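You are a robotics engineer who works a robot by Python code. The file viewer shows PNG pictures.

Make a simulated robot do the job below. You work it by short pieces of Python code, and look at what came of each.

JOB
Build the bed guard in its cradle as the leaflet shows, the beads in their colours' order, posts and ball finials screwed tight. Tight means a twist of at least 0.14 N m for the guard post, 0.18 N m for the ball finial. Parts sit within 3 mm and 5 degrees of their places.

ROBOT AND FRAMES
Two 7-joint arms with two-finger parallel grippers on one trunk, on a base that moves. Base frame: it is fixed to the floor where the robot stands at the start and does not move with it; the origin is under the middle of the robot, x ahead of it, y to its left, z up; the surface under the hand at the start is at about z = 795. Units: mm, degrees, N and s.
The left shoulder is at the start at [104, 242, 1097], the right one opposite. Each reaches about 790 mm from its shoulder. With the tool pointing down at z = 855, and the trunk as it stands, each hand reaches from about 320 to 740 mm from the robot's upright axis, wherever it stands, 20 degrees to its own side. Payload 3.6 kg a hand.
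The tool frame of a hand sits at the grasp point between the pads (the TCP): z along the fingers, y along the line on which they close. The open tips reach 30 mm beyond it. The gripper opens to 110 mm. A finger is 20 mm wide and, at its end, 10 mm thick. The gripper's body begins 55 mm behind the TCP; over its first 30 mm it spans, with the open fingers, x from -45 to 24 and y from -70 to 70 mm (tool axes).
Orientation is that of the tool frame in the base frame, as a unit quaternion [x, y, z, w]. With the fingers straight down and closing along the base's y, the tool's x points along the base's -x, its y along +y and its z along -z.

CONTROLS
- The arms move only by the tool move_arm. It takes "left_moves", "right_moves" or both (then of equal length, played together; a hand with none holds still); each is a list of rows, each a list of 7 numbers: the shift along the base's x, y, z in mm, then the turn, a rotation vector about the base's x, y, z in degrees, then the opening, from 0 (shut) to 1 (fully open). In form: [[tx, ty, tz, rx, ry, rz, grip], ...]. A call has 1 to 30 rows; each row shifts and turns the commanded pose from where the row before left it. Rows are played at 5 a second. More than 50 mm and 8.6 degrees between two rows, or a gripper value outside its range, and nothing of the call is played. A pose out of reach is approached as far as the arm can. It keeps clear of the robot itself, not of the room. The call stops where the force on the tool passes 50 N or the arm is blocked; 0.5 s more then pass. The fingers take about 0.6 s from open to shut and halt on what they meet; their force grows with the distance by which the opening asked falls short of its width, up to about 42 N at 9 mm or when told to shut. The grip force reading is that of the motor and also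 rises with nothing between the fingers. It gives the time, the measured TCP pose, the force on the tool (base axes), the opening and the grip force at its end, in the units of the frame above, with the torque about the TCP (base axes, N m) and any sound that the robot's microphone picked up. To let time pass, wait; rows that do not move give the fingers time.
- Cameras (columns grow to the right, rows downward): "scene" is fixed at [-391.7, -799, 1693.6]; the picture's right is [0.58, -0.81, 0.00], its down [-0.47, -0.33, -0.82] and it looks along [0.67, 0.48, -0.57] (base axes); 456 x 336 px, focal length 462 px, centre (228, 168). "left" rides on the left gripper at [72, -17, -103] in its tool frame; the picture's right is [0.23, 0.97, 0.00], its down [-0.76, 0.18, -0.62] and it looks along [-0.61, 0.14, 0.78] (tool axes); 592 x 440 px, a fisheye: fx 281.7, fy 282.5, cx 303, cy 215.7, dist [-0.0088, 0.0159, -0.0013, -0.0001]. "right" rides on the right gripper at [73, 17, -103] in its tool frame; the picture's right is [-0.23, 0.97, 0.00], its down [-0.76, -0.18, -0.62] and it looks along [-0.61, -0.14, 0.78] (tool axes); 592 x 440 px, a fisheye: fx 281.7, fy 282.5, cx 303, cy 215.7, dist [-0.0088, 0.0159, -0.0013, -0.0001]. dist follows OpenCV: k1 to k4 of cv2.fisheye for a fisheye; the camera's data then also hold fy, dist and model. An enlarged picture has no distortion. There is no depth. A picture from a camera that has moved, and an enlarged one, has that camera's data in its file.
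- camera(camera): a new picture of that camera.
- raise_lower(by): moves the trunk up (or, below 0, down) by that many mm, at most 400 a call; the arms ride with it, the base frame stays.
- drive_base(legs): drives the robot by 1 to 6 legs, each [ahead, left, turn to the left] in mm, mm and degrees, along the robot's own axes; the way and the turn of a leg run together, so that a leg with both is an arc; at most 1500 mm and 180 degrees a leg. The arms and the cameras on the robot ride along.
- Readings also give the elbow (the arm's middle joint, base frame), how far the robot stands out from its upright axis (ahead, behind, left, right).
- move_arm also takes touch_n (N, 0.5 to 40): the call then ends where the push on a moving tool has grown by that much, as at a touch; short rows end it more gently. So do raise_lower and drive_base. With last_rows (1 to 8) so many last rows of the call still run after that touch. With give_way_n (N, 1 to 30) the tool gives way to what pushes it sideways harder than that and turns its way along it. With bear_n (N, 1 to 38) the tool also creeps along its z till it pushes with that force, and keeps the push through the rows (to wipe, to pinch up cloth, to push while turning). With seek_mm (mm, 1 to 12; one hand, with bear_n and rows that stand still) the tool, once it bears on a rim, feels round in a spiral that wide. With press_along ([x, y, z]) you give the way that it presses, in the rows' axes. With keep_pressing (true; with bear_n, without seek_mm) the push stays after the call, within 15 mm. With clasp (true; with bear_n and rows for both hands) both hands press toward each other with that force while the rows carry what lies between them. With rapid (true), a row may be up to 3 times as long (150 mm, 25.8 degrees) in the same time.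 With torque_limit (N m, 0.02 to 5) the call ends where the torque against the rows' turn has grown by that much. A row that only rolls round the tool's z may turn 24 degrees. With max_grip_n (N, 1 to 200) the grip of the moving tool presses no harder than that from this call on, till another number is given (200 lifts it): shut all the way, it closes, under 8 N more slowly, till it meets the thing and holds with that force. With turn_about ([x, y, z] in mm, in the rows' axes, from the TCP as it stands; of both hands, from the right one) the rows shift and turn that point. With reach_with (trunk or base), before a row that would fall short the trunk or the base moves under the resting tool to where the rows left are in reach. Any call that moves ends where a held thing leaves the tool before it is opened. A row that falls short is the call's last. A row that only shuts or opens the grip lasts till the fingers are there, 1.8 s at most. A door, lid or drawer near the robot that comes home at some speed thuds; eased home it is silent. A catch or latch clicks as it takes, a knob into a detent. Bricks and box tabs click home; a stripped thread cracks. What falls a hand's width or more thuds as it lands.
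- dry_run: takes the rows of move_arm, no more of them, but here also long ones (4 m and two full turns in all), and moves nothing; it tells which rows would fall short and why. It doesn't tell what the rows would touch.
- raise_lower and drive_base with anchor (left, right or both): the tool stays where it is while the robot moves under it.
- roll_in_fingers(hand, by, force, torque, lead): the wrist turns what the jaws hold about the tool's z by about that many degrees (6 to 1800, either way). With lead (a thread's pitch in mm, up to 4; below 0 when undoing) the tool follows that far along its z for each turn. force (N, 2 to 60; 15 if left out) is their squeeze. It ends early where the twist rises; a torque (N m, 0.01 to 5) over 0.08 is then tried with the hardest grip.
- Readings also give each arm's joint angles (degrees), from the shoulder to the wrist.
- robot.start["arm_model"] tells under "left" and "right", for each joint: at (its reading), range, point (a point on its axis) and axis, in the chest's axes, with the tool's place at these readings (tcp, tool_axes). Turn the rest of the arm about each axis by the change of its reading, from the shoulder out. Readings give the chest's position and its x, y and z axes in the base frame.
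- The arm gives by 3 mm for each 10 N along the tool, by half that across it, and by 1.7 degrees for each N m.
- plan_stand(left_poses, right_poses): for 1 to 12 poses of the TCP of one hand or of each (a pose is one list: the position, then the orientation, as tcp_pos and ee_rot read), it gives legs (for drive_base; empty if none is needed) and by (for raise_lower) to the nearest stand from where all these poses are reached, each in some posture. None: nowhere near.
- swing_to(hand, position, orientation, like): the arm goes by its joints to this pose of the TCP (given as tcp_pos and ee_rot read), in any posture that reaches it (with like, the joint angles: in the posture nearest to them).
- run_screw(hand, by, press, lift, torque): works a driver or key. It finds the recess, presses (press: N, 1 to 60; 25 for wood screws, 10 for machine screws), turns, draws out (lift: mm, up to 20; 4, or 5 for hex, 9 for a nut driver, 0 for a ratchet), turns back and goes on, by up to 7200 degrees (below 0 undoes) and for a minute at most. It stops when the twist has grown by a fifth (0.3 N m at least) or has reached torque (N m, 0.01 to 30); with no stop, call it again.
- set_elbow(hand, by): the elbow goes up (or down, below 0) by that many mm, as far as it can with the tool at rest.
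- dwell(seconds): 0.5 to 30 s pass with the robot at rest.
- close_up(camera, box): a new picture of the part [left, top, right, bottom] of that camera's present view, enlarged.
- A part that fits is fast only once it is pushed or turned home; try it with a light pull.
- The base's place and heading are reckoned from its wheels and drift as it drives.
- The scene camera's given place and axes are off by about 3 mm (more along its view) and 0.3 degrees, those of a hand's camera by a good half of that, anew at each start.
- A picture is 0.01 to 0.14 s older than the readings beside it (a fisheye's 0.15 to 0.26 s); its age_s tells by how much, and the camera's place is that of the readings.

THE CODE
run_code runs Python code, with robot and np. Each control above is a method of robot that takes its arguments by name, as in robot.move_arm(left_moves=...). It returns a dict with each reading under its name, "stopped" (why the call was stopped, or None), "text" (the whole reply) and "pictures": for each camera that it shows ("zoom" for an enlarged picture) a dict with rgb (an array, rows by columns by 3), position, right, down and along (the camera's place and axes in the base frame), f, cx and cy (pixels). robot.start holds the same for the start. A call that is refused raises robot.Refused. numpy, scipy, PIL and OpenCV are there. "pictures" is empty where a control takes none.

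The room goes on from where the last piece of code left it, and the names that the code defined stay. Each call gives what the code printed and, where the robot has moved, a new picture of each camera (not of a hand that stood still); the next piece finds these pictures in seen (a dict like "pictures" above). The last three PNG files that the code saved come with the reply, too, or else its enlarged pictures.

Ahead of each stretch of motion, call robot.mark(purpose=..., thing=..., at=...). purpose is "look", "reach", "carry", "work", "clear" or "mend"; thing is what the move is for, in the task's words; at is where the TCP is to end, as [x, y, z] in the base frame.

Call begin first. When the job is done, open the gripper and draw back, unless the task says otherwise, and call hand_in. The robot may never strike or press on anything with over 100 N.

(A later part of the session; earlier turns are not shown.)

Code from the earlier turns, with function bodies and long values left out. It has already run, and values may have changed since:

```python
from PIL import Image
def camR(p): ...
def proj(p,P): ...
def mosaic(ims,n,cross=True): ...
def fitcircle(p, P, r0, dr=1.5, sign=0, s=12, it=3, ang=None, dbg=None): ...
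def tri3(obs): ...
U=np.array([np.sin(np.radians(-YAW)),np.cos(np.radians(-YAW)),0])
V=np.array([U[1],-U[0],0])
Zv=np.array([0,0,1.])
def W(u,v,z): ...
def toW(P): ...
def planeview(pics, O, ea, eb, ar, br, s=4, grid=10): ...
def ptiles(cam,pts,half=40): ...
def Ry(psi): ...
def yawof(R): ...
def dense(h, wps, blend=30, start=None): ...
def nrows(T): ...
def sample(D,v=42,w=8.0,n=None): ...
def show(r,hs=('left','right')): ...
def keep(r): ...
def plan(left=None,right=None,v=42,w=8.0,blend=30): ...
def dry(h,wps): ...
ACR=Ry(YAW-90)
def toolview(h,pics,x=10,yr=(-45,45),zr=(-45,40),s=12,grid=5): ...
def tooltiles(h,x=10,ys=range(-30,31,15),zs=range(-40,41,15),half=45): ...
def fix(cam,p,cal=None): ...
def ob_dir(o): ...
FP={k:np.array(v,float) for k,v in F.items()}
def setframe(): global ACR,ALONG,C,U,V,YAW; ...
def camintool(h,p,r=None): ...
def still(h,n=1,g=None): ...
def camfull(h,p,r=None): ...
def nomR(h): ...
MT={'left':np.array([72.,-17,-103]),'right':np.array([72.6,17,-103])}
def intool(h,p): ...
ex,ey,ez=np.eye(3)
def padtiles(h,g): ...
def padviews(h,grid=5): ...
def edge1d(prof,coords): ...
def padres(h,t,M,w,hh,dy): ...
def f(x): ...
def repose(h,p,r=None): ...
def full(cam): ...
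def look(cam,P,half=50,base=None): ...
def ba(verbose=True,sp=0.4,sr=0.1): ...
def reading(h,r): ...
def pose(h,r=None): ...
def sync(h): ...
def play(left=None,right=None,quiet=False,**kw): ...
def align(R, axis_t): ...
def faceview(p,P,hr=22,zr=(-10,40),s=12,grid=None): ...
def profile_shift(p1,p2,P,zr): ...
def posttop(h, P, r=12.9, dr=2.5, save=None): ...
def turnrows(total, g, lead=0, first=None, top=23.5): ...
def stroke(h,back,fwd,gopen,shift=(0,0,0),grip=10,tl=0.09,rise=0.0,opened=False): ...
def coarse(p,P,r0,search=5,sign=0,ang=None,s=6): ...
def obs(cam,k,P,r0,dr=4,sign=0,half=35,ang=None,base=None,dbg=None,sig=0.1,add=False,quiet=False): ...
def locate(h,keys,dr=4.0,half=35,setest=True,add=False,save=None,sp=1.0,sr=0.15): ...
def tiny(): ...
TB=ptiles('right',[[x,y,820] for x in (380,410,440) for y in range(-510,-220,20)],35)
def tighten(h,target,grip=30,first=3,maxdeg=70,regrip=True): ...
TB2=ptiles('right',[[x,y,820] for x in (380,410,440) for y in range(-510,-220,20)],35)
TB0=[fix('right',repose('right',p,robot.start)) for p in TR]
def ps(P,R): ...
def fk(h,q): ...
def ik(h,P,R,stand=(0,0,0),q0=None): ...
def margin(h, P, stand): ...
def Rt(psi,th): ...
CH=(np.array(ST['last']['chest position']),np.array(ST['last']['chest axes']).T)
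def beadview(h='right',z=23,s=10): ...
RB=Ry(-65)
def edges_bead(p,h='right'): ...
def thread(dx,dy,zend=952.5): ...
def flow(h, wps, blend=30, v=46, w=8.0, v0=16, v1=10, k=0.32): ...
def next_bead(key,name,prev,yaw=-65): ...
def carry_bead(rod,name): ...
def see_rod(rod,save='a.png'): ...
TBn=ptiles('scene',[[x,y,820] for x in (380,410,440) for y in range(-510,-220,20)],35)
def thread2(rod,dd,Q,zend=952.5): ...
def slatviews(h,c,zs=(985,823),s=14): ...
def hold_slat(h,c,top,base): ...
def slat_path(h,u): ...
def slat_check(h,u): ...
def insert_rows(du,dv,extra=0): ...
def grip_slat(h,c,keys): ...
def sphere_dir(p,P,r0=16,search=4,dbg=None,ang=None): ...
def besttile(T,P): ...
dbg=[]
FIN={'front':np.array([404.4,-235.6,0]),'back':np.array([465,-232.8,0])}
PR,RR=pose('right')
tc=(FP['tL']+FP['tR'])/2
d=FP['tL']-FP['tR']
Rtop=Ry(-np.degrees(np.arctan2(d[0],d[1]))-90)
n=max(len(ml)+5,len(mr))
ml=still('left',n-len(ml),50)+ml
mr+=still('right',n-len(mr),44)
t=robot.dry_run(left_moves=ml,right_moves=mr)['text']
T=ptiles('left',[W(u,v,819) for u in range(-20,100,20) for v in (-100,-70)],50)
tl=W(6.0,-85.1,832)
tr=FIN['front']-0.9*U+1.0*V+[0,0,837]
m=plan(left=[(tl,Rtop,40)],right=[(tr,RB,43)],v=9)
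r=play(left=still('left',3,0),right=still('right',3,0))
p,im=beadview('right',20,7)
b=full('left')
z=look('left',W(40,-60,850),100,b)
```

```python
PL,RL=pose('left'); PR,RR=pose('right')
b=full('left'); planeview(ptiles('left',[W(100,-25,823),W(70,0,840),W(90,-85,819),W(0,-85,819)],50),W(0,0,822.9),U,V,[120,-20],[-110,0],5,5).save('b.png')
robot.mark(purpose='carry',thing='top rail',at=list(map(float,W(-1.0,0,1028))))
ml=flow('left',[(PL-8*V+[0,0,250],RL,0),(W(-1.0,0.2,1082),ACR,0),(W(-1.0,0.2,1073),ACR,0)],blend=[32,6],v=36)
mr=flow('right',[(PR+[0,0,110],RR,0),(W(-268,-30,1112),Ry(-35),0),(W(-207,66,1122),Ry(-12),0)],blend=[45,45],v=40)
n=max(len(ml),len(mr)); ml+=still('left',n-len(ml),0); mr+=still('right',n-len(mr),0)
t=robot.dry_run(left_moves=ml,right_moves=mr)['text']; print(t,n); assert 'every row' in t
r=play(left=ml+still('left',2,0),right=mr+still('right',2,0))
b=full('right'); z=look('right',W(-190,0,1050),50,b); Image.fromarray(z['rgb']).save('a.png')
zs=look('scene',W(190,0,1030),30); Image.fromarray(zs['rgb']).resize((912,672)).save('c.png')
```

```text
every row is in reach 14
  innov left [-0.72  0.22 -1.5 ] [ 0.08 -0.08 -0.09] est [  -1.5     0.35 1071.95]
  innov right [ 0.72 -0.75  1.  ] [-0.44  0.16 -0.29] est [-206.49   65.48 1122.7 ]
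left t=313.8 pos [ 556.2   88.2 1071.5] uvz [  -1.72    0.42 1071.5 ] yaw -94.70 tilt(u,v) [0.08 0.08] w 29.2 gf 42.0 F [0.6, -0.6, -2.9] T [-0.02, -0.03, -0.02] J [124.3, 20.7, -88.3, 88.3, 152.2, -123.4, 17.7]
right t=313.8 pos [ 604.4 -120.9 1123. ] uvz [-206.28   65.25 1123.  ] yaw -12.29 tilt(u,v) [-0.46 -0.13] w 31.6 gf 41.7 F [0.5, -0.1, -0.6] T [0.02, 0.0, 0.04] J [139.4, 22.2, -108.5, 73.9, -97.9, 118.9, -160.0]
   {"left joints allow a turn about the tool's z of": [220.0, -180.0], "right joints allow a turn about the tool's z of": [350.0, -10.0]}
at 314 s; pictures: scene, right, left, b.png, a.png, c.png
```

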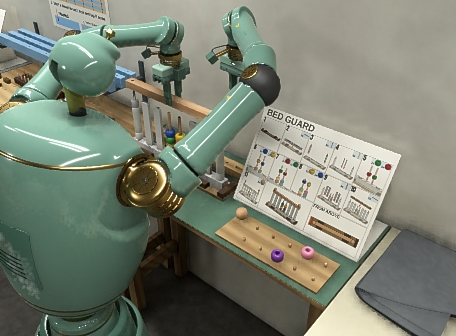

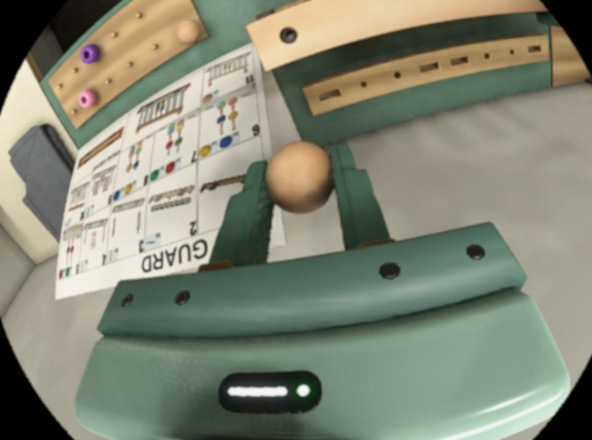

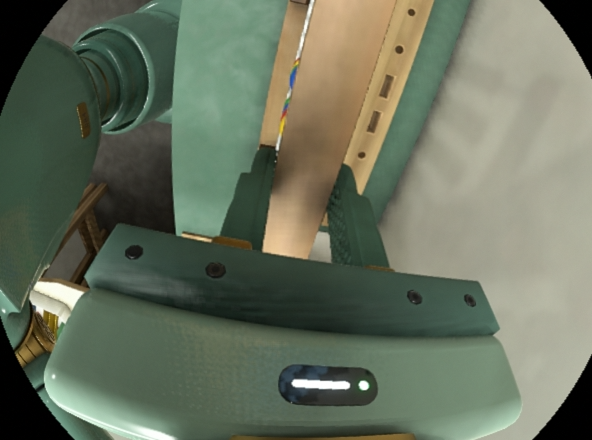

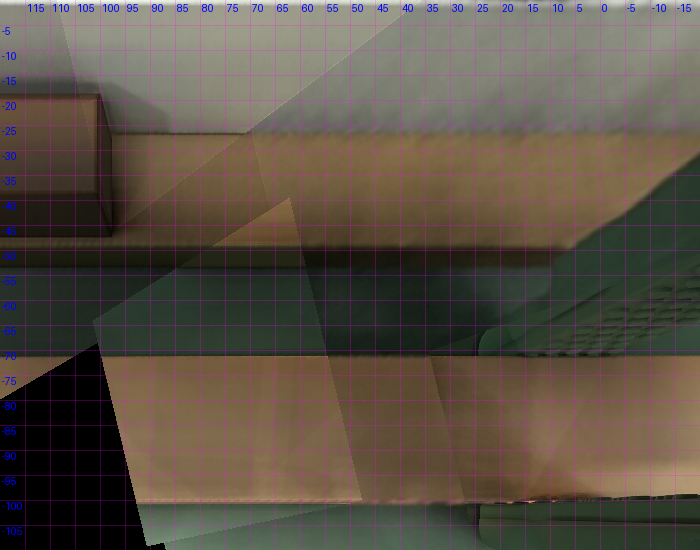

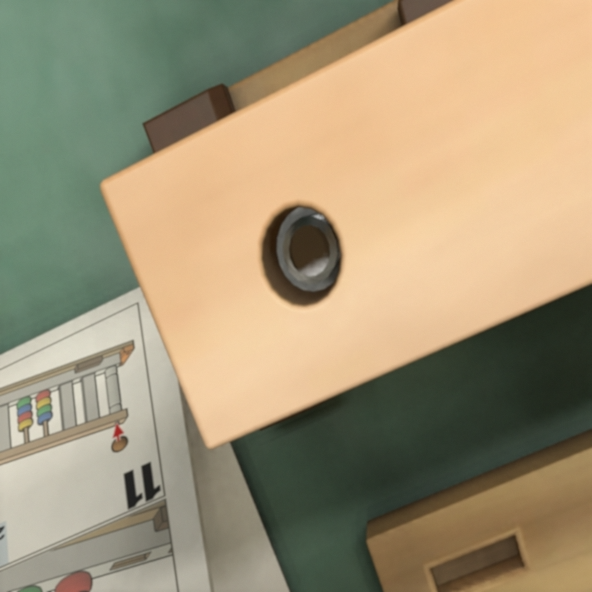

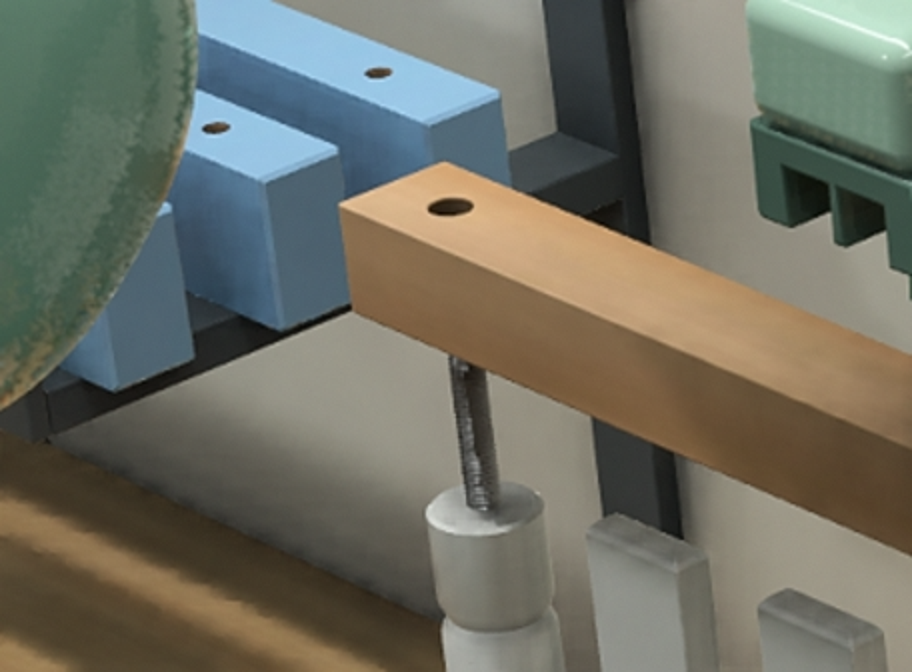

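```python
b=full('right'); dbg=[]; print('cam',toW(b['position']))
Qh=obs('right','rail hole',W(-190.5,0,1057.5),4.95,3,1,half=25,base=b,dbg=dbg)
Qs=obs('right','stud',W(-190.5,0,1025.8),2.9,2.5,1,half=25,base=b,dbg=dbg)
Qs2=obs('right','stud outer',W(*toW(Qs)[:2],1024.8),3.9,1,0,half=25,base=b,dbg=dbg)
zs=look('scene',W(190,0,1030),25)
dbg.append(faceview(zs,W(189.5,0,1020),hr=20,zr=(-40,50),s=9,grid=2))
mosaic(dbg,4,False).save('a.png')
d=W(189.5,0,0)-zs['position']; d[2]=0; d/=np.linalg.norm(d); e=np.array([d[1],-d[0],0]); print('scene lateral axis in u,v',e@U,e@V)
```

```text
cam [-179.02   -1.61 1223.89]
   right rail hole uvz [-189.87    0.72 1057.5 ] off [0.63 0.72] r 4.97 e 0.04 
   right stud uvz [-190.4    -0.11 1025.8 ] off [ 0.1  -0.11] r 2.98 e 0.19 POOR
   right stud outer uvz [-190.64   -0.8  1024.8 ] off [-0.24 -0.69] r 3.63 e 0.22 POOR
scene lateral axis in u,v -0.6043410639959533 0.7967257234257212
at 314 s; pictures: a.png
```

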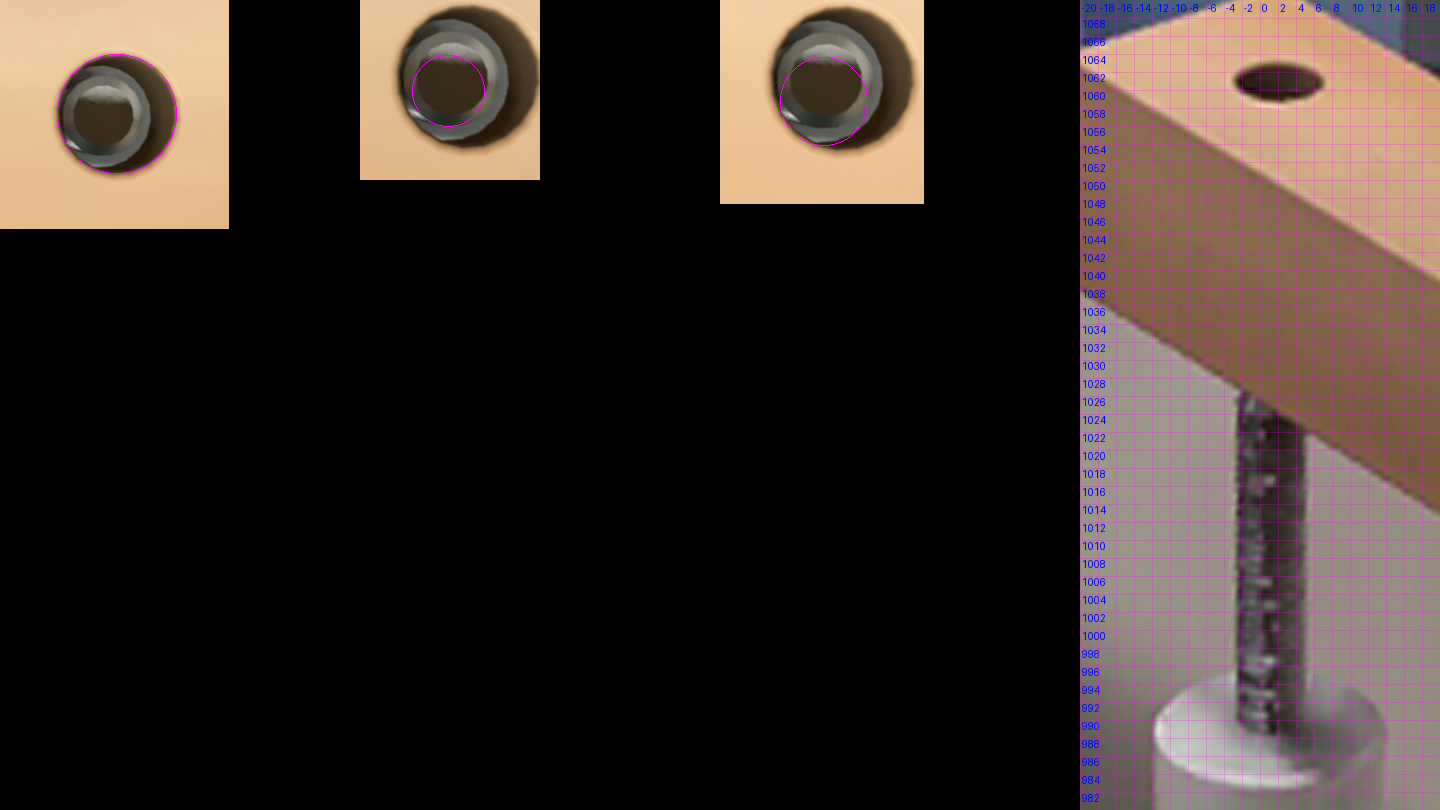

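```python
d=-0.7*U-0.7*V
robot.mark(purpose='carry',thing='top rail',at=list(map(float,W(-2,0,1028))))
rows=[[d[0],d[1],-3,0,0,0.22,0]]+[[0,0,-3,0,0,0,0]]*17
r=play(left=rows,touch_n=8)
TS=ptiles('scene',[W(u,-10,z) for u in range(-200,221,20) for z in (980,1010)],30)
planeview(TS,W(0,-15,0),U,Zv,[220,-220],[960,1050],3,10).save('a.png')
```

```text
innov left [ 0.34  0.18 10.25] [-0.33 -0.15  0.02] est [  -1.87   -0.17 1028.2 ]
STOPPED: stopped in row 17 (left hand): the force on the tool changed by as much as was asked; the commanded pose now lies on the row's line, as far along as the tool got
left t=317.8 pos [ 555.6   88.1 1028.2] uvz [  -1.87   -0.17 1028.2 ] yaw -94.46 tilt(u,v) [-0.23  0.25] w 29.2 gf 41.6 F [-0.2, 0.2, -1.0] T [-0.02, 0.03, 0.03] J [118.7, 22.1, -88.2, 92.6, 144.6, -118.9, 17.2]
   {"left joints allow a turn about the tool's z of": [220.0, -190.0], 'stopped in row 17 (left hand)': "the force on the tool changed by as much as was asked; the commanded pose now lies on the row's line, as far along as the tool got"}
at 318 s; pictures: scene, left, a.png
```

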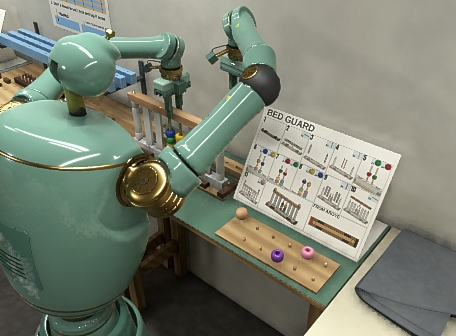

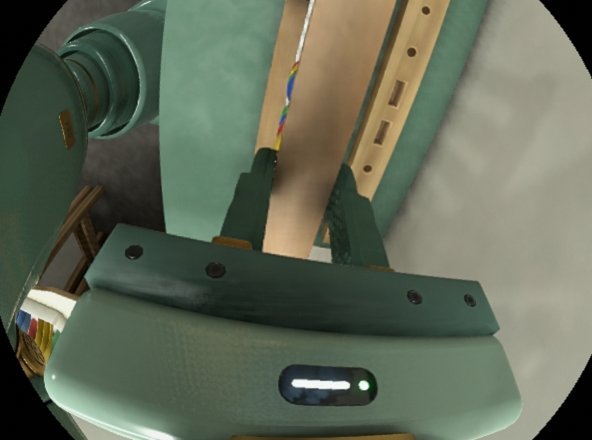

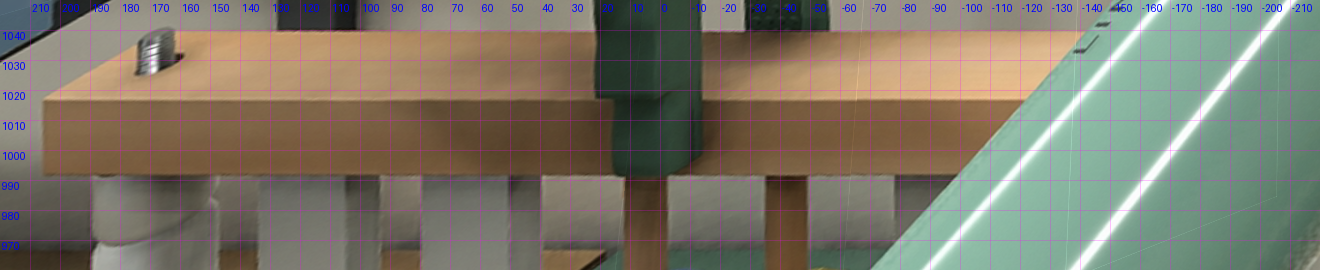

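```python
zs=look('scene',W(190,0,1005),22); a=faceview(zs,W(189.5,0,1000),hr=30,zr=(-40,35),s=10,grid=2)
b=full('right'); dbg=[]
Qh=obs('right','rail hole',W(-190.5,0,1015),4.95,3,1,half=25,base=b,dbg=dbg)
z=look('right',W(-190,0,1015),30,b); c=planeview(z,W(-190.5,0,1015),U,V,[25,-25],[-20,20],12,2)
mosaic([a,c],2,False).save('a.png')
```

```text
right rail hole uvz [-190.37    0.96 1015.  ] off [0.13 0.96] r 5.17 e 0.04
at 318 s; pictures: a.png
```

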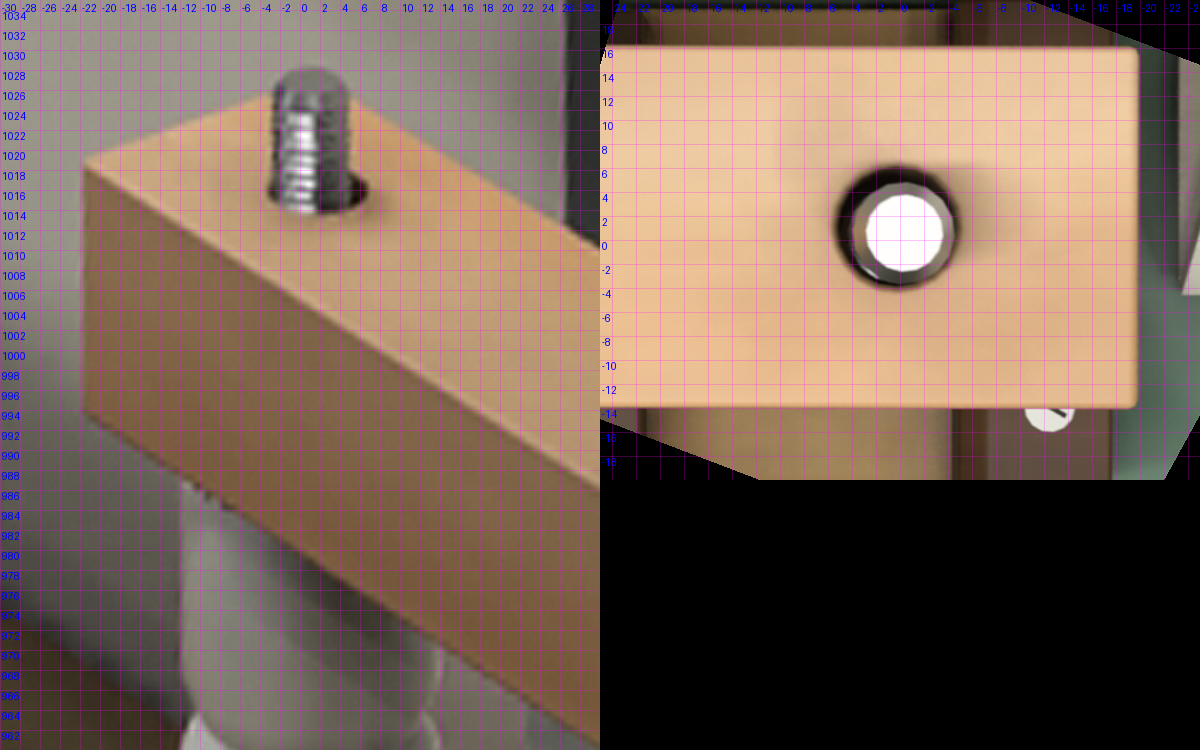

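```python
PL,RL=pose('left'); PR,RR=pose('right')
robot.mark(purpose='clear',thing='top rail',at=list(map(float,W(10,-110,1085))))
r=play(left=still('left',1,44),quiet=True)
STUD=W(-190.6,0.7,1027); RF=Ry(-14)
robot.mark(purpose='carry',thing='ball finial',at=[float(STUD[0]),float(STUD[1]),1056.])
ml=flow('left',[(PL+[0,0,58],RL,44),(W(10,-110,1086),ACR,44)],blend=[14],v=30)
mr=sample(dense('right',[(STUD+[0,0,76],RF,0)]),n=6); mr=still('right',len(ml)-6,0)+mr
t=robot.dry_run(left_moves=ml,right_moves=mr)['text']; print(t,len(ml)); assert 'every row' in t
r=play(left=ml+still('left',2,44),right=mr+still('right',2,0))
def see_stud(h,S):
    P,R=pose(h); b=full(h); M=R.as_matrix(); t0=R.inv().apply(S-P); print('stud expected in tool',t0)
    p,im=beadview(h,20,7); z=look(h,S,30,b)
    v=planeview(z,P+M[:,2]*t0[2],M[:,1],M[:,0],[-12,12],[-10,18],16,2); mosaic([im,v],2,False).save('a.png')
see_stud('right',STUD)
```

```text
every row is in reach 8
  innov left [ 0.39  0.39 -0.8 ] [ 0.23 -0.41 -0.02] est [  10.27 -109.72 1085.44]
  innov right [-0.13  1.   -0.5 ] [-0.09  0.24  0.33] est [-190.69    1.4  1102.65]
left t=320.5 pos [ 447.5  109.1 1085.2] uvz [  10.39 -109.61 1085.2 ] yaw -94.62 tilt(u,v) [0.26 0.4 ] w 44.3 gf 0.1 F [-0.9, 0.7, 0.5] T [0.02, -0.01, 0.02] J [133.2, 30.0, -88.5, 113.6, 158.7, -116.2, 29.3]
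right t=320.5 pos [ 542.3 -100.3 1102.5] uvz [-190.73    1.7  1102.5 ] yaw -13.67 tilt(u,v) [-0.11 -0.23] w 31.6 gf 41.5 F [0.7, 0.1, -0.8] T [-0.02, -0.02, -0.02] J [139.0, 27.7, -102.7, 93.1, -96.5, 114.4, -141.5]
   {"left joints allow a turn about the tool's z of": [220.0, -170.0], "right joints allow a turn about the tool's z of": [340.0, -30.0]}
stud expected in tool [ 0.43  0.16 75.65]
at 320 s; pictures: scene, right, left, a.png
```

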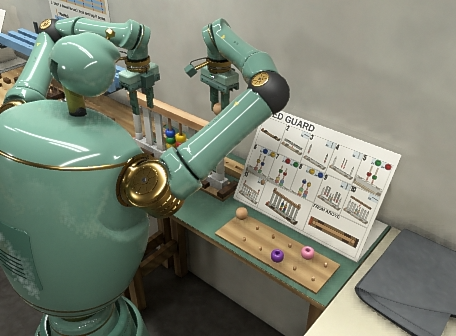

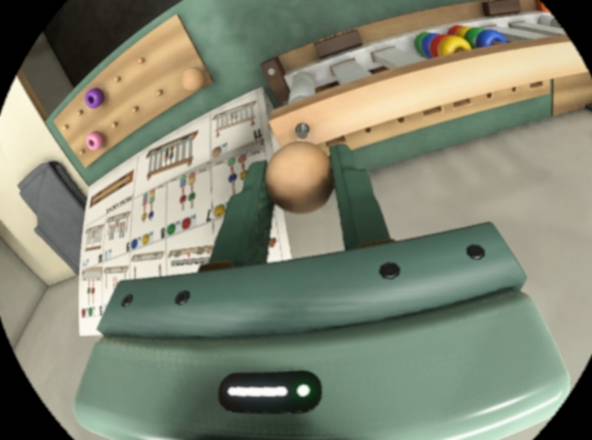

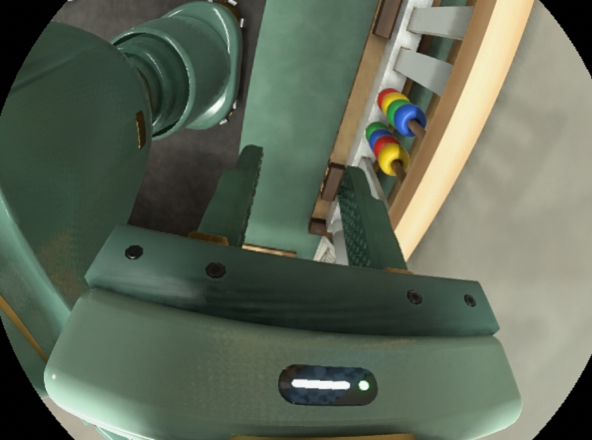

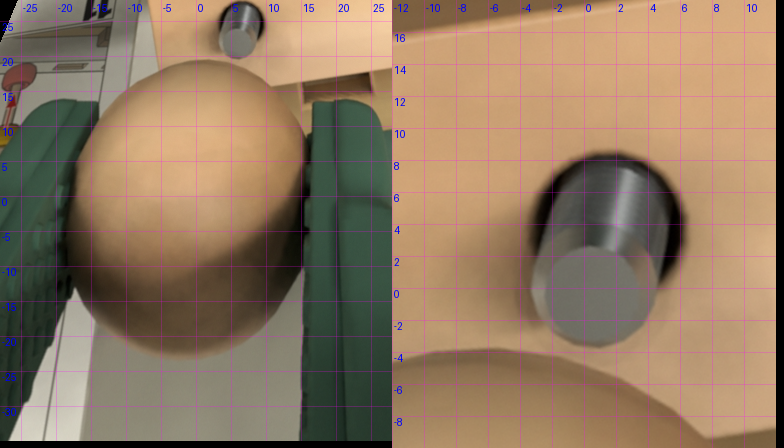

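```python
P,R=pose('right'); d=R.apply([0.1,0.65,0])
rows=[[d[0],d[1],-4.5,0,0,0,0]]+[[0,0,-5,0,0,0,0]]*6+[[0,0,-3,0,0,0,0]]*2+[[0,0,-2,0,0,0,0]]*8
r=play(right=rows,touch_n=5)
p,im=beadview('right',20,7)
zs=look('scene',W(-190,0,1035),25); mosaic([im,faceview(zs,W(-190.5,0,1030),hr=25,zr=(-30,33),s=7,grid=5)],2,False).save('a.png')
```

```text
innov right [ 1.14 -0.55 14.35] [ 0.2  -0.25 -0.33] est [-188.89    0.85 1060.5 ]
STOPPED: stopped in row 13 (right hand): the force on the tool changed by as much as was asked; the commanded pose now lies on the row's line, as far along as the tool got
right t=323.6 pos [ 541.6  -98.4 1060.5] uvz [-188.89    0.85 1060.5 ] yaw -14.01 tilt(u,v) [0.11 0.  ] w 31.6 gf 42.2 F [-0.1, -0.2, 0.1] T [0.02, -0.04, 0.01] J [134.1, 29.3, -102.6, 97.8, -98.4, 108.9, -135.5]
   {"right joints allow a turn about the tool's z of": [330.0, -30.0], 'stopped in row 13 (right hand)': "the force on the tool changed by as much as was asked; the commanded pose now lies on the row's line, as far along as the tool got"}
at 324 s; pictures: scene, right, a.png
```

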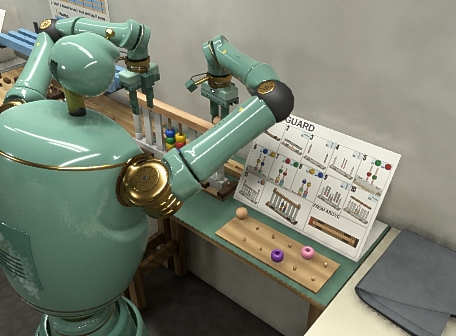

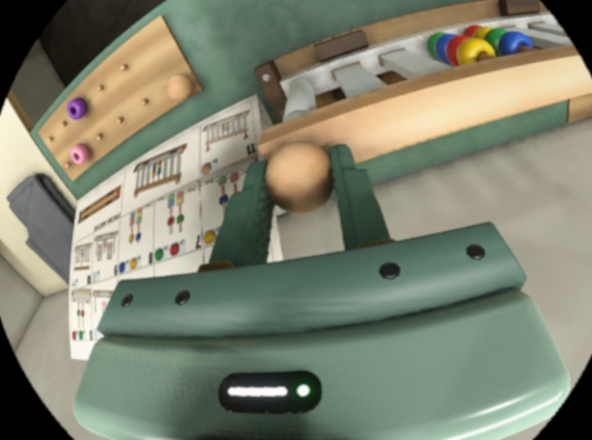

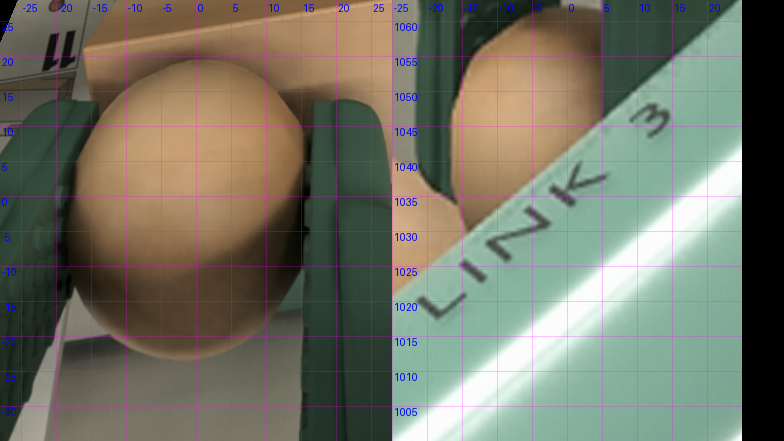

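```python
P,R=pose('right'); b=full('right')
T=ptiles('right',[W(u,v,1015) for u in range(-215,-100,15) for v in(-15,15)],40)
O=np.array([P[0],P[1],1015.5])
planeview(T,O,U,V,[90,-30],[-25,25],10,5).save('a.png')
```

```text
at 324 s; pictures: a.png
```

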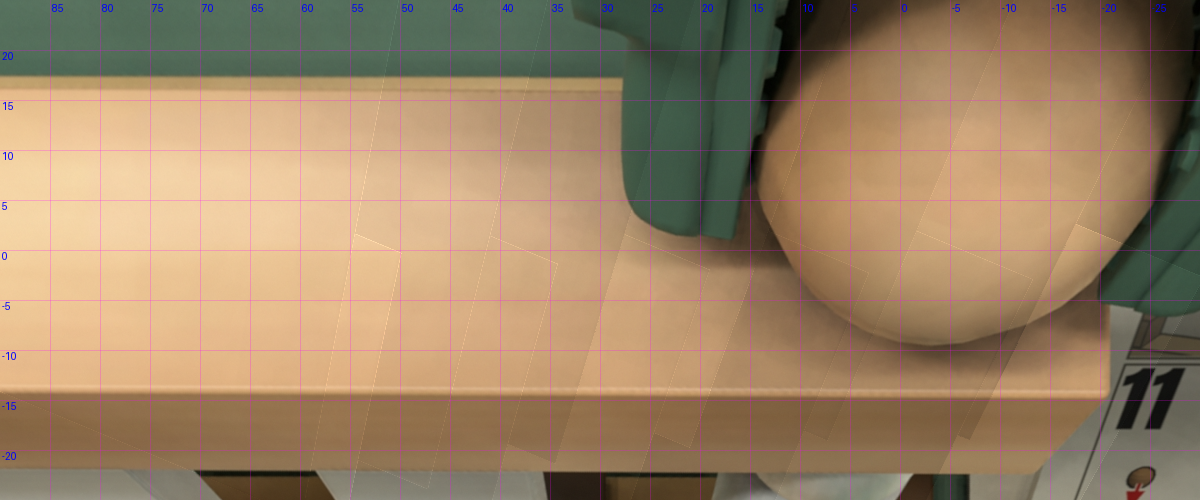

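```python
robot.mark(purpose='work',thing='ball finial',at=list(map(float,P-[0,0,8])))
r=play(right=still('right',2,0)+turnrows(-315,0)+still('right',2,0),bear_n=4,torque_limit=0.15)
def railview(h,s=1):
    P,R=pose(h); u0=toW(P)[0]
    T=ptiles(h,[W(u0+s*u,v,1015) for u in range(-25,90,15) for v in(-15,15)],40)
    return planeview(T,np.array([P[0],P[1],1017.4]),U,V,[90,-30] if s>0 else [30,-90],[-25,25],10,5)
railview('right').save('a.png')
```

```text
innov right [-1.04 -0.42 -6.3 ] [-0.12  0.04 -0.25] est [-189.93    0.43 1054.2 ]
right t=327.7 pos [ 541.1  -99.4 1054.2] uvz [-189.93    0.43 1054.2 ] yaw 30.74 tilt(u,v) [-0.04 -0.11] w 31.6 gf 42.0 F [1.4, 1.0, 4.1] T [-0.01, 0.0, 0.01] J [116.3, 29.6, -80.0, 98.2, -124.3, 131.6, 172.6]
   {"right joints allow a turn about the tool's z of": [20.0, -350.0]}
at 328 s; pictures: scene, right, a.png
```

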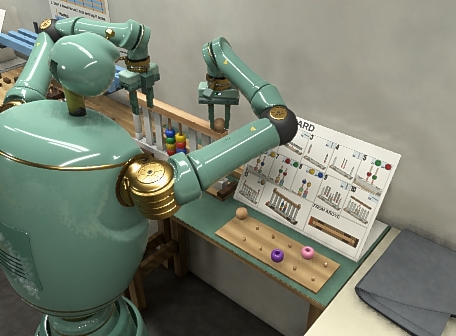

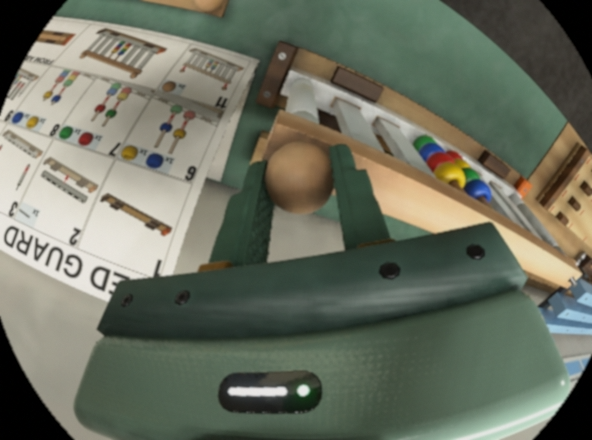

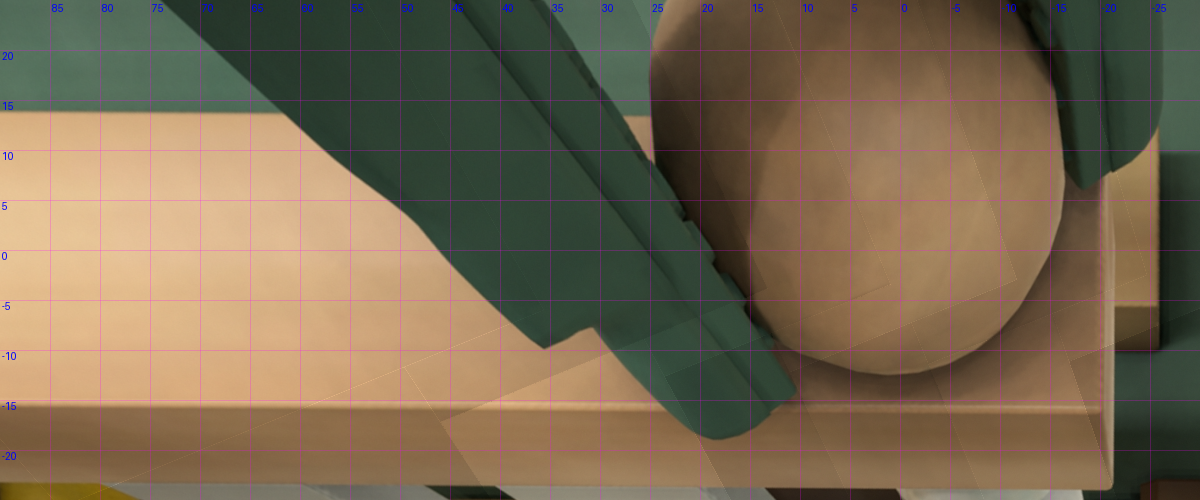

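```python
def railgap(h,s=1):
    # height of the TCP over the top rail, from the rail's apparent width
    P,R=pose(h); u0=toW(P)[0]; T=ptiles(h,[W(u0+s*u,v,1015) for u in (75,85) for v in(-15,15)],40)
    im=np.asarray(planeview(T,np.array([P[0],P[1],P[2]-37]),U,V,[s*86,s*78],[-25,25],10,None)).astype(float).mean(1); vs=25-(np.arange(500)+.5)/10
    m1=abs(vs-15)<4; m2=abs(vs+15)<4; a,b_=edge1d(im[m1],vs[m1]),edge1d(im[m2],vs[m2]); hc=-MT[h][2]
    return (hc+37)*30/(a-b_)-hc,(a+b_)/2
print(railgap('right'))
sh=-0.6*U-0.6*V
for i in range(3):
    r=stroke('right',330,330,43,shift=sh if i==0 else (0,0,0),rise=2.0 if i==0 else 0)
    if r['stopped']: break
tiny()
```

```text
(np.float64(40.21810203319518), np.float64(-0.8064617969640269))
gripped 32.8 11.7 F [0.1, 1.5, 0.6] T [0.04, -0.04, 0.02]
  innov right [ 0.18  0.6  -0.17] [ 0.01 -0.03 -0.31] est [-190.68    0.18 1054.97]
right t=336.5 pos [ 541.4 -100.  1054.8] uvz [-190.5     0.78 1054.8 ] yaw 30.85 tilt(u,v) [ 0.07 -0.15] w 32.1 gf 8.5 F [-0.5, 1.1, 0.8] T [0.03, 0.06, 0.02] J [117.4, 30.0, -81.4, 98.3, -122.3, 129.9, 173.3]
   {"right joints allow a turn about the tool's z of": [20.0, -350.0]}
gripped 32.9 8.1 F [-1.5, 0.4, 0.7] T [0.02, 0.01, -0.05]
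  innov right [ 0.12 -0.77 -1.98] [-0.27 -0.22 -0.32] est [-190.61    0.34 1053.68]
right t=345.1 pos [ 540.2  -99.9 1051.7] uvz [-190.5    -0.43 1051.7 ] yaw 30.96 tilt(u,v) [-0.22  0.08] w 32.0 gf 12.1 F [0.7, 1.9, -0.4] T [-0.02, -0.03, -0.05] J [115.5, 29.7, -79.7, 98.6, -125.0, 131.7, 172.4]
   {"right joints allow a turn about the tool's z of": [20.0, -350.0]}
gripped 32.9 7.0 F [-1.4, 0.0, 0.0] T [0.02, 0.03, -0.02]
  innov right [ 0.61 -1.01 -1.8 ] [-0.01 -0.16 -0.35] est [-190.03    0.19 1051.7 ]
right t=353.6 pos [ 539.9  -98.8 1049.9] uvz [-189.42   -0.81 1049.9 ] yaw 30.85 tilt(u,v) [-0.04 -0.11] w 32.1 gf 11.9 F [0.0, 1.9, 1.4] T [0.04, 0.03, 0.01] J [115.5, 29.9, -79.7, 98.7, -124.7, 131.5, 172.7]
   {"right joints allow a turn about the tool's z of": [20.0, -350.0]}
at 354 s; pictures: scene, right, t.png
```

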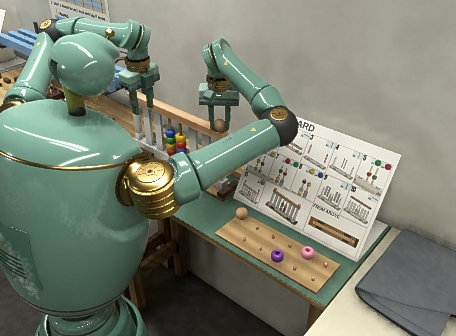

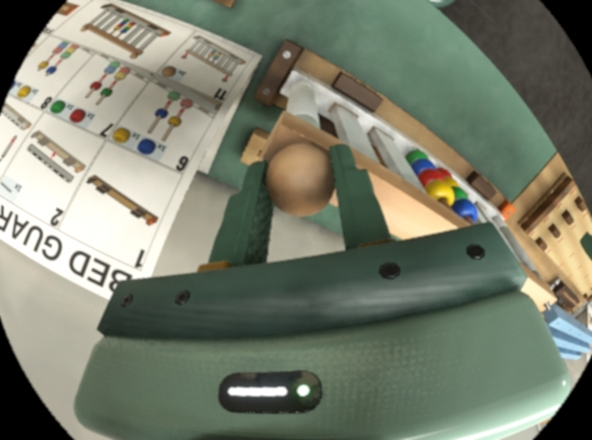

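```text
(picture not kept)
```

```python
zs=look('scene',W(-190,0,1030),22); a=faceview(zs,W(-190.5,0,1030),hr=35,zr=(-35,33),s=9,grid=5)
c=faceview(zs,FIN['back']+[0,0,818],hr=1,zr=(0,1))
zb=look('scene',FIN['back']+[0,0,818],22); c=faceview(zb,FIN['back']+[0,0,816],hr=35,zr=(-35,33),s=9,grid=5)
mosaic([a,c],2,False).save('a.png')
```

```text
at 354 s; pictures: a.png
```

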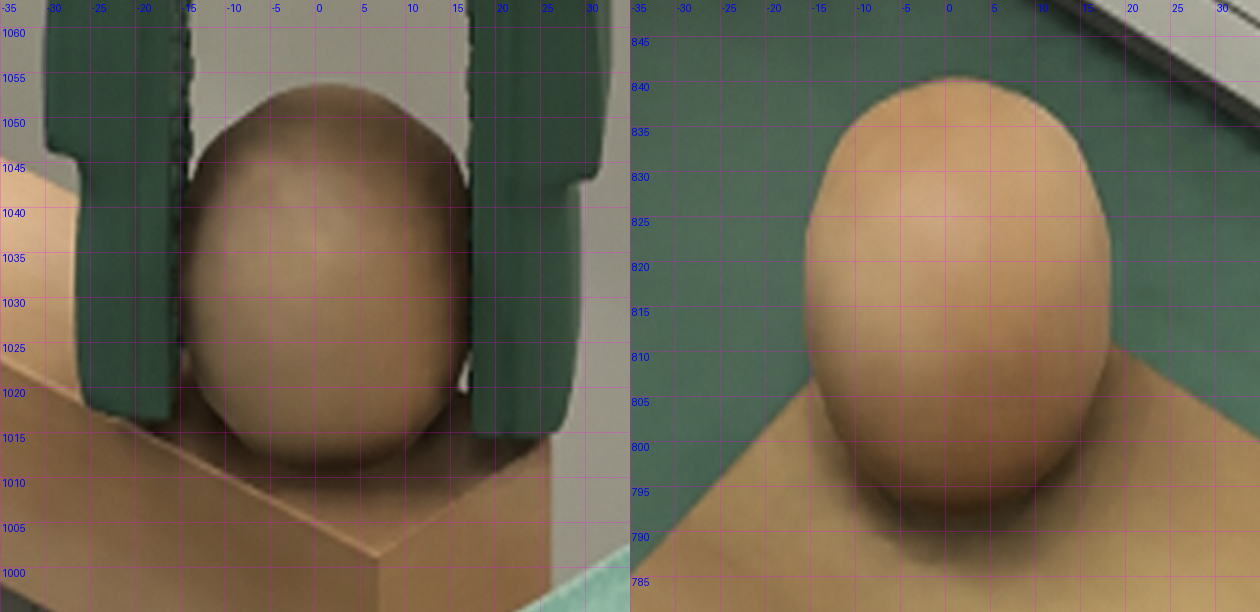

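```python
r=stroke('right',320,300,43,rise=1.5)
if r['stopped']: r=tighten('right',0.26,grip=30,first=4)
tiny()
```

```text
gripped 32.6 7.4 F [-0.2, -1.1, 2.4] T [0.01, 0.01, 0.01]
  innov right [0.04 0.29 0.18] [  0.28  -0.1  125.56] est [-189.92    0.53 1052.3 ]
STOPPED: stopped in row 10 (right hand): the torque grew by the amount asked; the commanded pose is now the measured one
right t=360.9 pos [ 541.2  -99.4 1052.3] uvz [-189.92    0.53 1052.3 ] yaw 176.68 tilt(u,v) [ 0.11 -0.01] w 32.6 gf 5.9 F [0.6, 1.6, -0.4] T [0.01, 0.0, -0.02] J [126.9, 30.5, -94.6, 98.8, -107.2, 115.4, 33.3]
   {"right joints allow a turn about the tool's z of": [170.0, -200.0], 'stopped in row 10 (right hand)': 'the torque grew by the amount asked; the commanded pose is now the measured one'}
  start T [0.01, -0.02, 0.06]
  4 deg None T [0.01, -0.04, 0.18] F [0.5, 2.1, -0.3] gf 22.9 yaw 173.2 []
  13 deg None T [0.02, -0.02, 0.37] F [0.4, 2.3, -0.2] gf 23.6 yaw 165.1 []
at 363 s; pictures: scene, right, t.png
```

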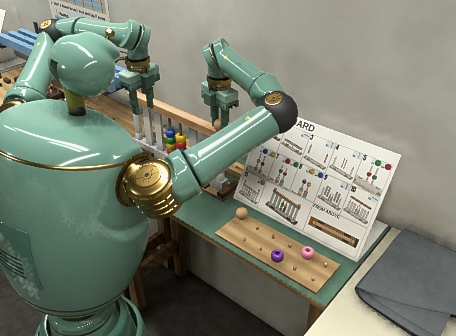

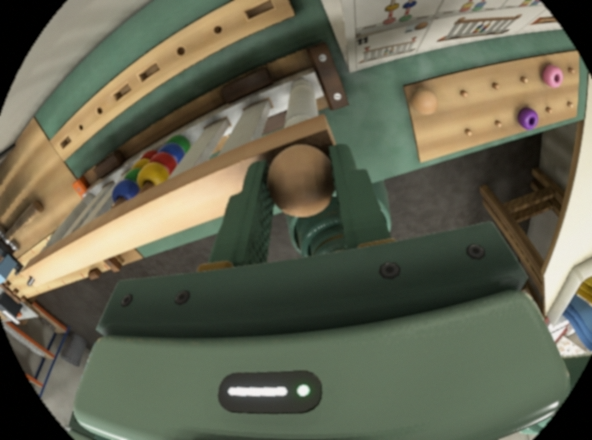

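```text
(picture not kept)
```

```python
print(r['text'])
CHnow=CH; CH=(np.array(robot.start['chest position']),np.array(robot.start['chest axes']).T)
res=[]
for x in range(40,121,10):
    for y in range(-100,31,10):
        for t in range(-20,1,2):
            st=(x,y,t); m_=min(margin('left',P,st)[0] for P in([465,-233,837],[465,-233,920],W(190,0,1105),W(190,0,1050),W(-150,-120,1000)))
            if m_>6: res.append((round(np.hypot(x-44.5,y-15.7)+5*abs(t)),round(float(m_),1),st))
res.sort(); print(res[:12]); CH=CHnow
tiny()
```

```text
time_s: 363.4
left_tcp_pos: [447.7, 109.4, 1085.0]
left_ee_rot: [0.735, 0.678, 0.003, 0.0]
left_ft_force: [0.9, -0.6, -0.2]
left_torque: [-0.03, 0.01, -0.02]
left_gripper_width: 44.3
left_finger_force: 0.1
left_joint angles: [132.9, 30.0, -88.5, 113.6, 158.5, -116.2, 29.2]
left_elbow: [397.6, 391.2, 1243.3]
right_tcp_pos: [541.4, -99.5, 1052.3]
right_ee_rot: [0.991, -0.13, 0.0, -0.001]
right_ft_force: [0.4, 2.3, -0.2]
right_torque: [0.02, -0.02, 0.37]
right_gripper_width: 32.0
right_finger_force: 23.6
right_joint angles: [126.3, 30.5, -93.8, 98.7, -108.0, 116.3, 44.5]
right_elbow: [407.7, -360.3, 1207.8]
right joints allow a turn about the tool's z of: [150.0, -220.0]
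trunk travel left (down, up): [-217.0, 546.0]
robot x, y, heading: [44.3, 15.6, -0.3]
stands out: [590.0, 305.0, 431.0, 438.0]
chest position: [129.5, 18.7, 1104.8]
chest axes: [[0.9726, 0.0006, -0.2324], [-0.0007, 1.0, -0.0002], [0.2324, 0.0004, 0.9726]]
[(66, 6.3, (40, 0, -10)), (67, 6.5, (50, 0, -10)), (67, 7.3, (40, 10, -12)), (68, 7.4, (50, 10, -12)), (72, 6.5, (60, 0, -10)), (76, 6.7, (40, -30, -6)), (76, 6.8, (50, -30, -6)), (76, 7.6, (40, -20, -8)), (76, 7.7, (50, -20, -8)), (76, 8.3, (40, 20, -14)), (76, 8.6, (40, -10, -10)), (76, 8.6, (50, -10, -10))]
at 363 s; pictures: t.png
```

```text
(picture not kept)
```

```python
sync('right'); PR,RR=pose('right')
robot.mark(purpose='clear',thing='ball finial',at=[434.,-403.,1095.])
r=play(right=still('right',1,46),max_grip_n=200,quiet=True)
mr=flow('right',[(PR+[0,0,62],RR,46),(np.array([434,-403,1095.]),Ry(-110),46)],blend=[14])
t=robot.dry_run(right_moves=mr)['text']; print(t,len(mr)); assert 'every row' in t
r=play(right=mr)
zs=look('scene',W(-190,0,1030),22); faceview(zs,W(-190.5,0,1030),hr=35,zr=(-55,33),s=7,grid=5).save('a.png')
robot.mark(purpose='reach',thing='ball finial',at=list(map(float,FIN['back']+[0,0,837])))
r=keep(robot.drive_base(legs=[[0,-5,-13]])); show(r); print(r['robot x, y, heading'],r['chest position'])
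sync('left'); sync('right')
```

```text
every row is in reach 15
  innov right [ 0.96 -0.58 -0.5 ] [ 0.2  -0.28 -0.52] est [-501.14  -81.95 1095.  ]
right t=367.5 pos [ 433.5 -402.  1094.5] uvz [-500.19  -82.53 1094.5 ] yaw -110.52 tilt(u,v) [0.22 0.27] w 45.7 gf 0.1 F [0.3, -0.6, 0.2] T [-0.02, -0.02, -0.02] J [158.1, 80.2, -114.1, 112.0, -132.2, 150.9, -97.7]
   {"right joints allow a turn about the tool's z of": [280.0, -70.0]}
left t=368.8 pos [ 455.9   11.5 1086.4] uvz [ -86.22  -93.4  1086.4 ] yaw -107.57 tilt(u,v) [0.3  0.35] w 44.3 gf 0.0 F [0.1, -0.3, 0.1] T [-0.01, 0.0, -0.03] J [132.8, 30.0, -88.6, 113.6, 158.4, -116.2, 29.2]
right t=368.8 pos [ 327.8 -483.1 1094.1] uvz [-589.51 -181.38 1094.1 ] yaw -123.54 tilt(u,v) [0.12 0.19] w 45.7 gf 0.0 F [0.3, 0.4, -0.6] T [-0.03, 0.02, 0.01] J [158.2, 80.3, -114.2, 112.1, -132.4, 151.1, -97.8]
[43.1, 12.9, -12.9] [127.0, -5.2, 1104.5]
at 369 s; pictures: scene, right, left, a.png
```

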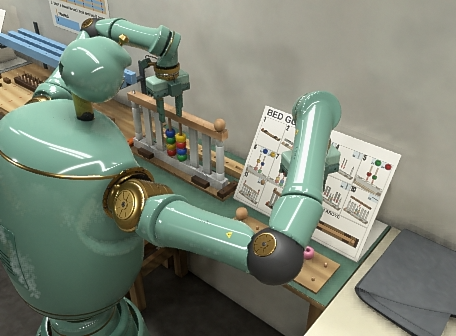

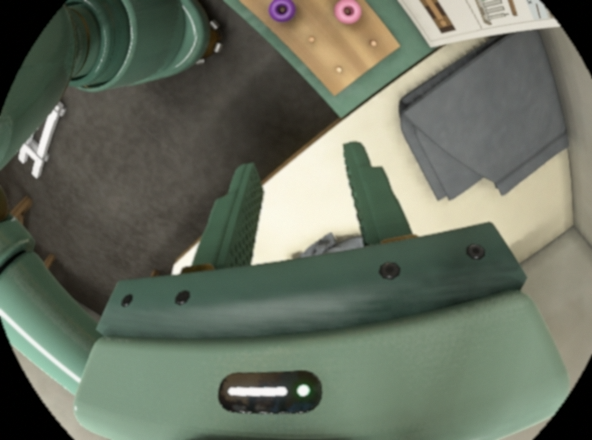

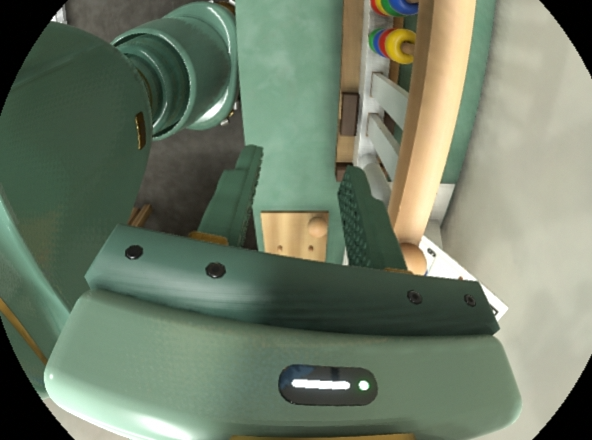

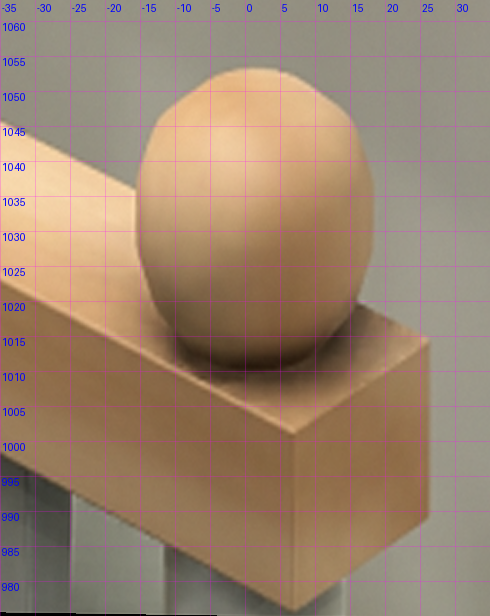

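```python
fb=FIN['back']; RP=Ry(-70)
ml=flow('left',[(W(-235,-118,1040),Ry(-88),46),(fb+[0,0,935],RP,46),(fb+[0,0,880],RP,46)],blend=[60,25],v=40)
t=robot.dry_run(left_moves=ml+[[0,0,-43,0,0,0,0.4]])['text']; print(t,len(ml)); assert 'every row' in t
robot.mark(purpose='reach',thing='ball finial',at=list(map(float,fb+[0,0,837])))
r=play(left=ml+still('left',2,46))
p=look('left',fb+[0,0,818],55); planeview(p,fb+[0,0,817],U,V,[30,-30],[-30,30],8,5).save('a.png')
print('cam rel',toW(p['position'])-toW(fb))
Qs=obs('left','sB2',FP['sB2'],4,6,0)
```

```text
every row is in reach 12
  innov left [ 1.73 -0.94 -1.2 ] [ 0.25 -0.04  0.2 ] est [-327.79  -65.37  879.16]
left t=371.6 pos [ 464.2 -231.   878.8] uvz [-327.28  -65.66  878.8 ] yaw -69.80 tilt(u,v) [0.26 0.02] w 45.7 gf 0.0 F [0.7, 0.4, -0.1] T [-0.01, -0.03, 0.01] J [111.7, -16.3, -106.8, 67.8, 131.7, -90.3, 50.8]
   {"left joints allow a turn about the tool's z of": [240.0, -130.0]}
cam rel [ 59.57 -46.65 982.25]
   left sB2 uvz [-223.35  -25.2   823.23] off [ 1.62 -0.2 ] r 3.96 e 0.03
at 372 s; pictures: scene, left, a.png
```

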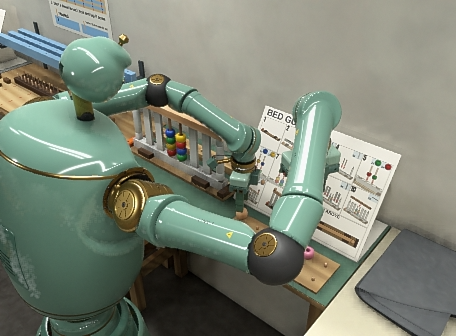

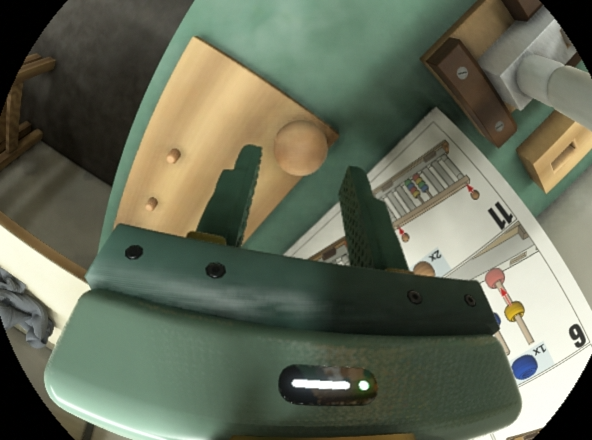

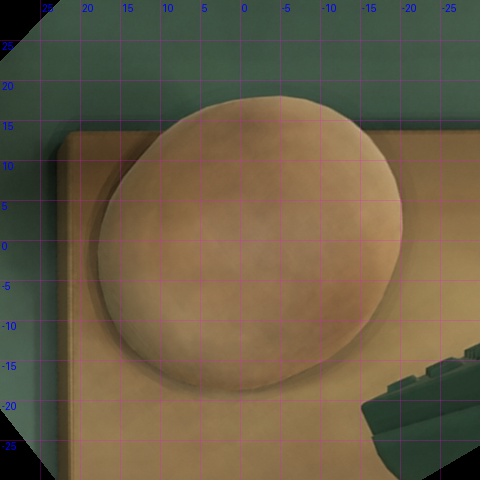

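```python
tl=fb+0.0*U-1.3*V+[0,0,837]
m=plan(left=[(tl,RP,44)],v=11)
r=play(left=m['left']+still('left',1,44),quiet=True); print(r['stopped'],r['left_ft_force'],r['left_tcp_pos'])
assert not r['stopped'] and abs(r['left_ft_force'][2])<3
r=play(left=still('left',3,0))
p,im=beadview('left',20,7); im.save('a.png')
```

```text
None [0.3, -0.5, 0.4] [465.7, -233.2, 837.8]
  innov left [-0.03  0.3  -0.36] [ 0.15  0.03 -0.  ] est [-329.26  -64.47  837.42]
left t=374.1 pos [ 465.4 -233.1  837.2] uvz [-329.27  -64.29  837.2 ] yaw -70.21 tilt(u,v) [-0.18 -0.37] w 32.1 gf 41.5 F [-0.4, 0.0, 0.5] T [-0.01, -0.01, 0.01] J [106.3, -17.0, -108.8, 65.7, 126.7, -86.9, 48.7]
   {"left joints allow a turn about the tool's z of": [230.0, -130.0]}
at 374 s; pictures: scene, left, a.png
```

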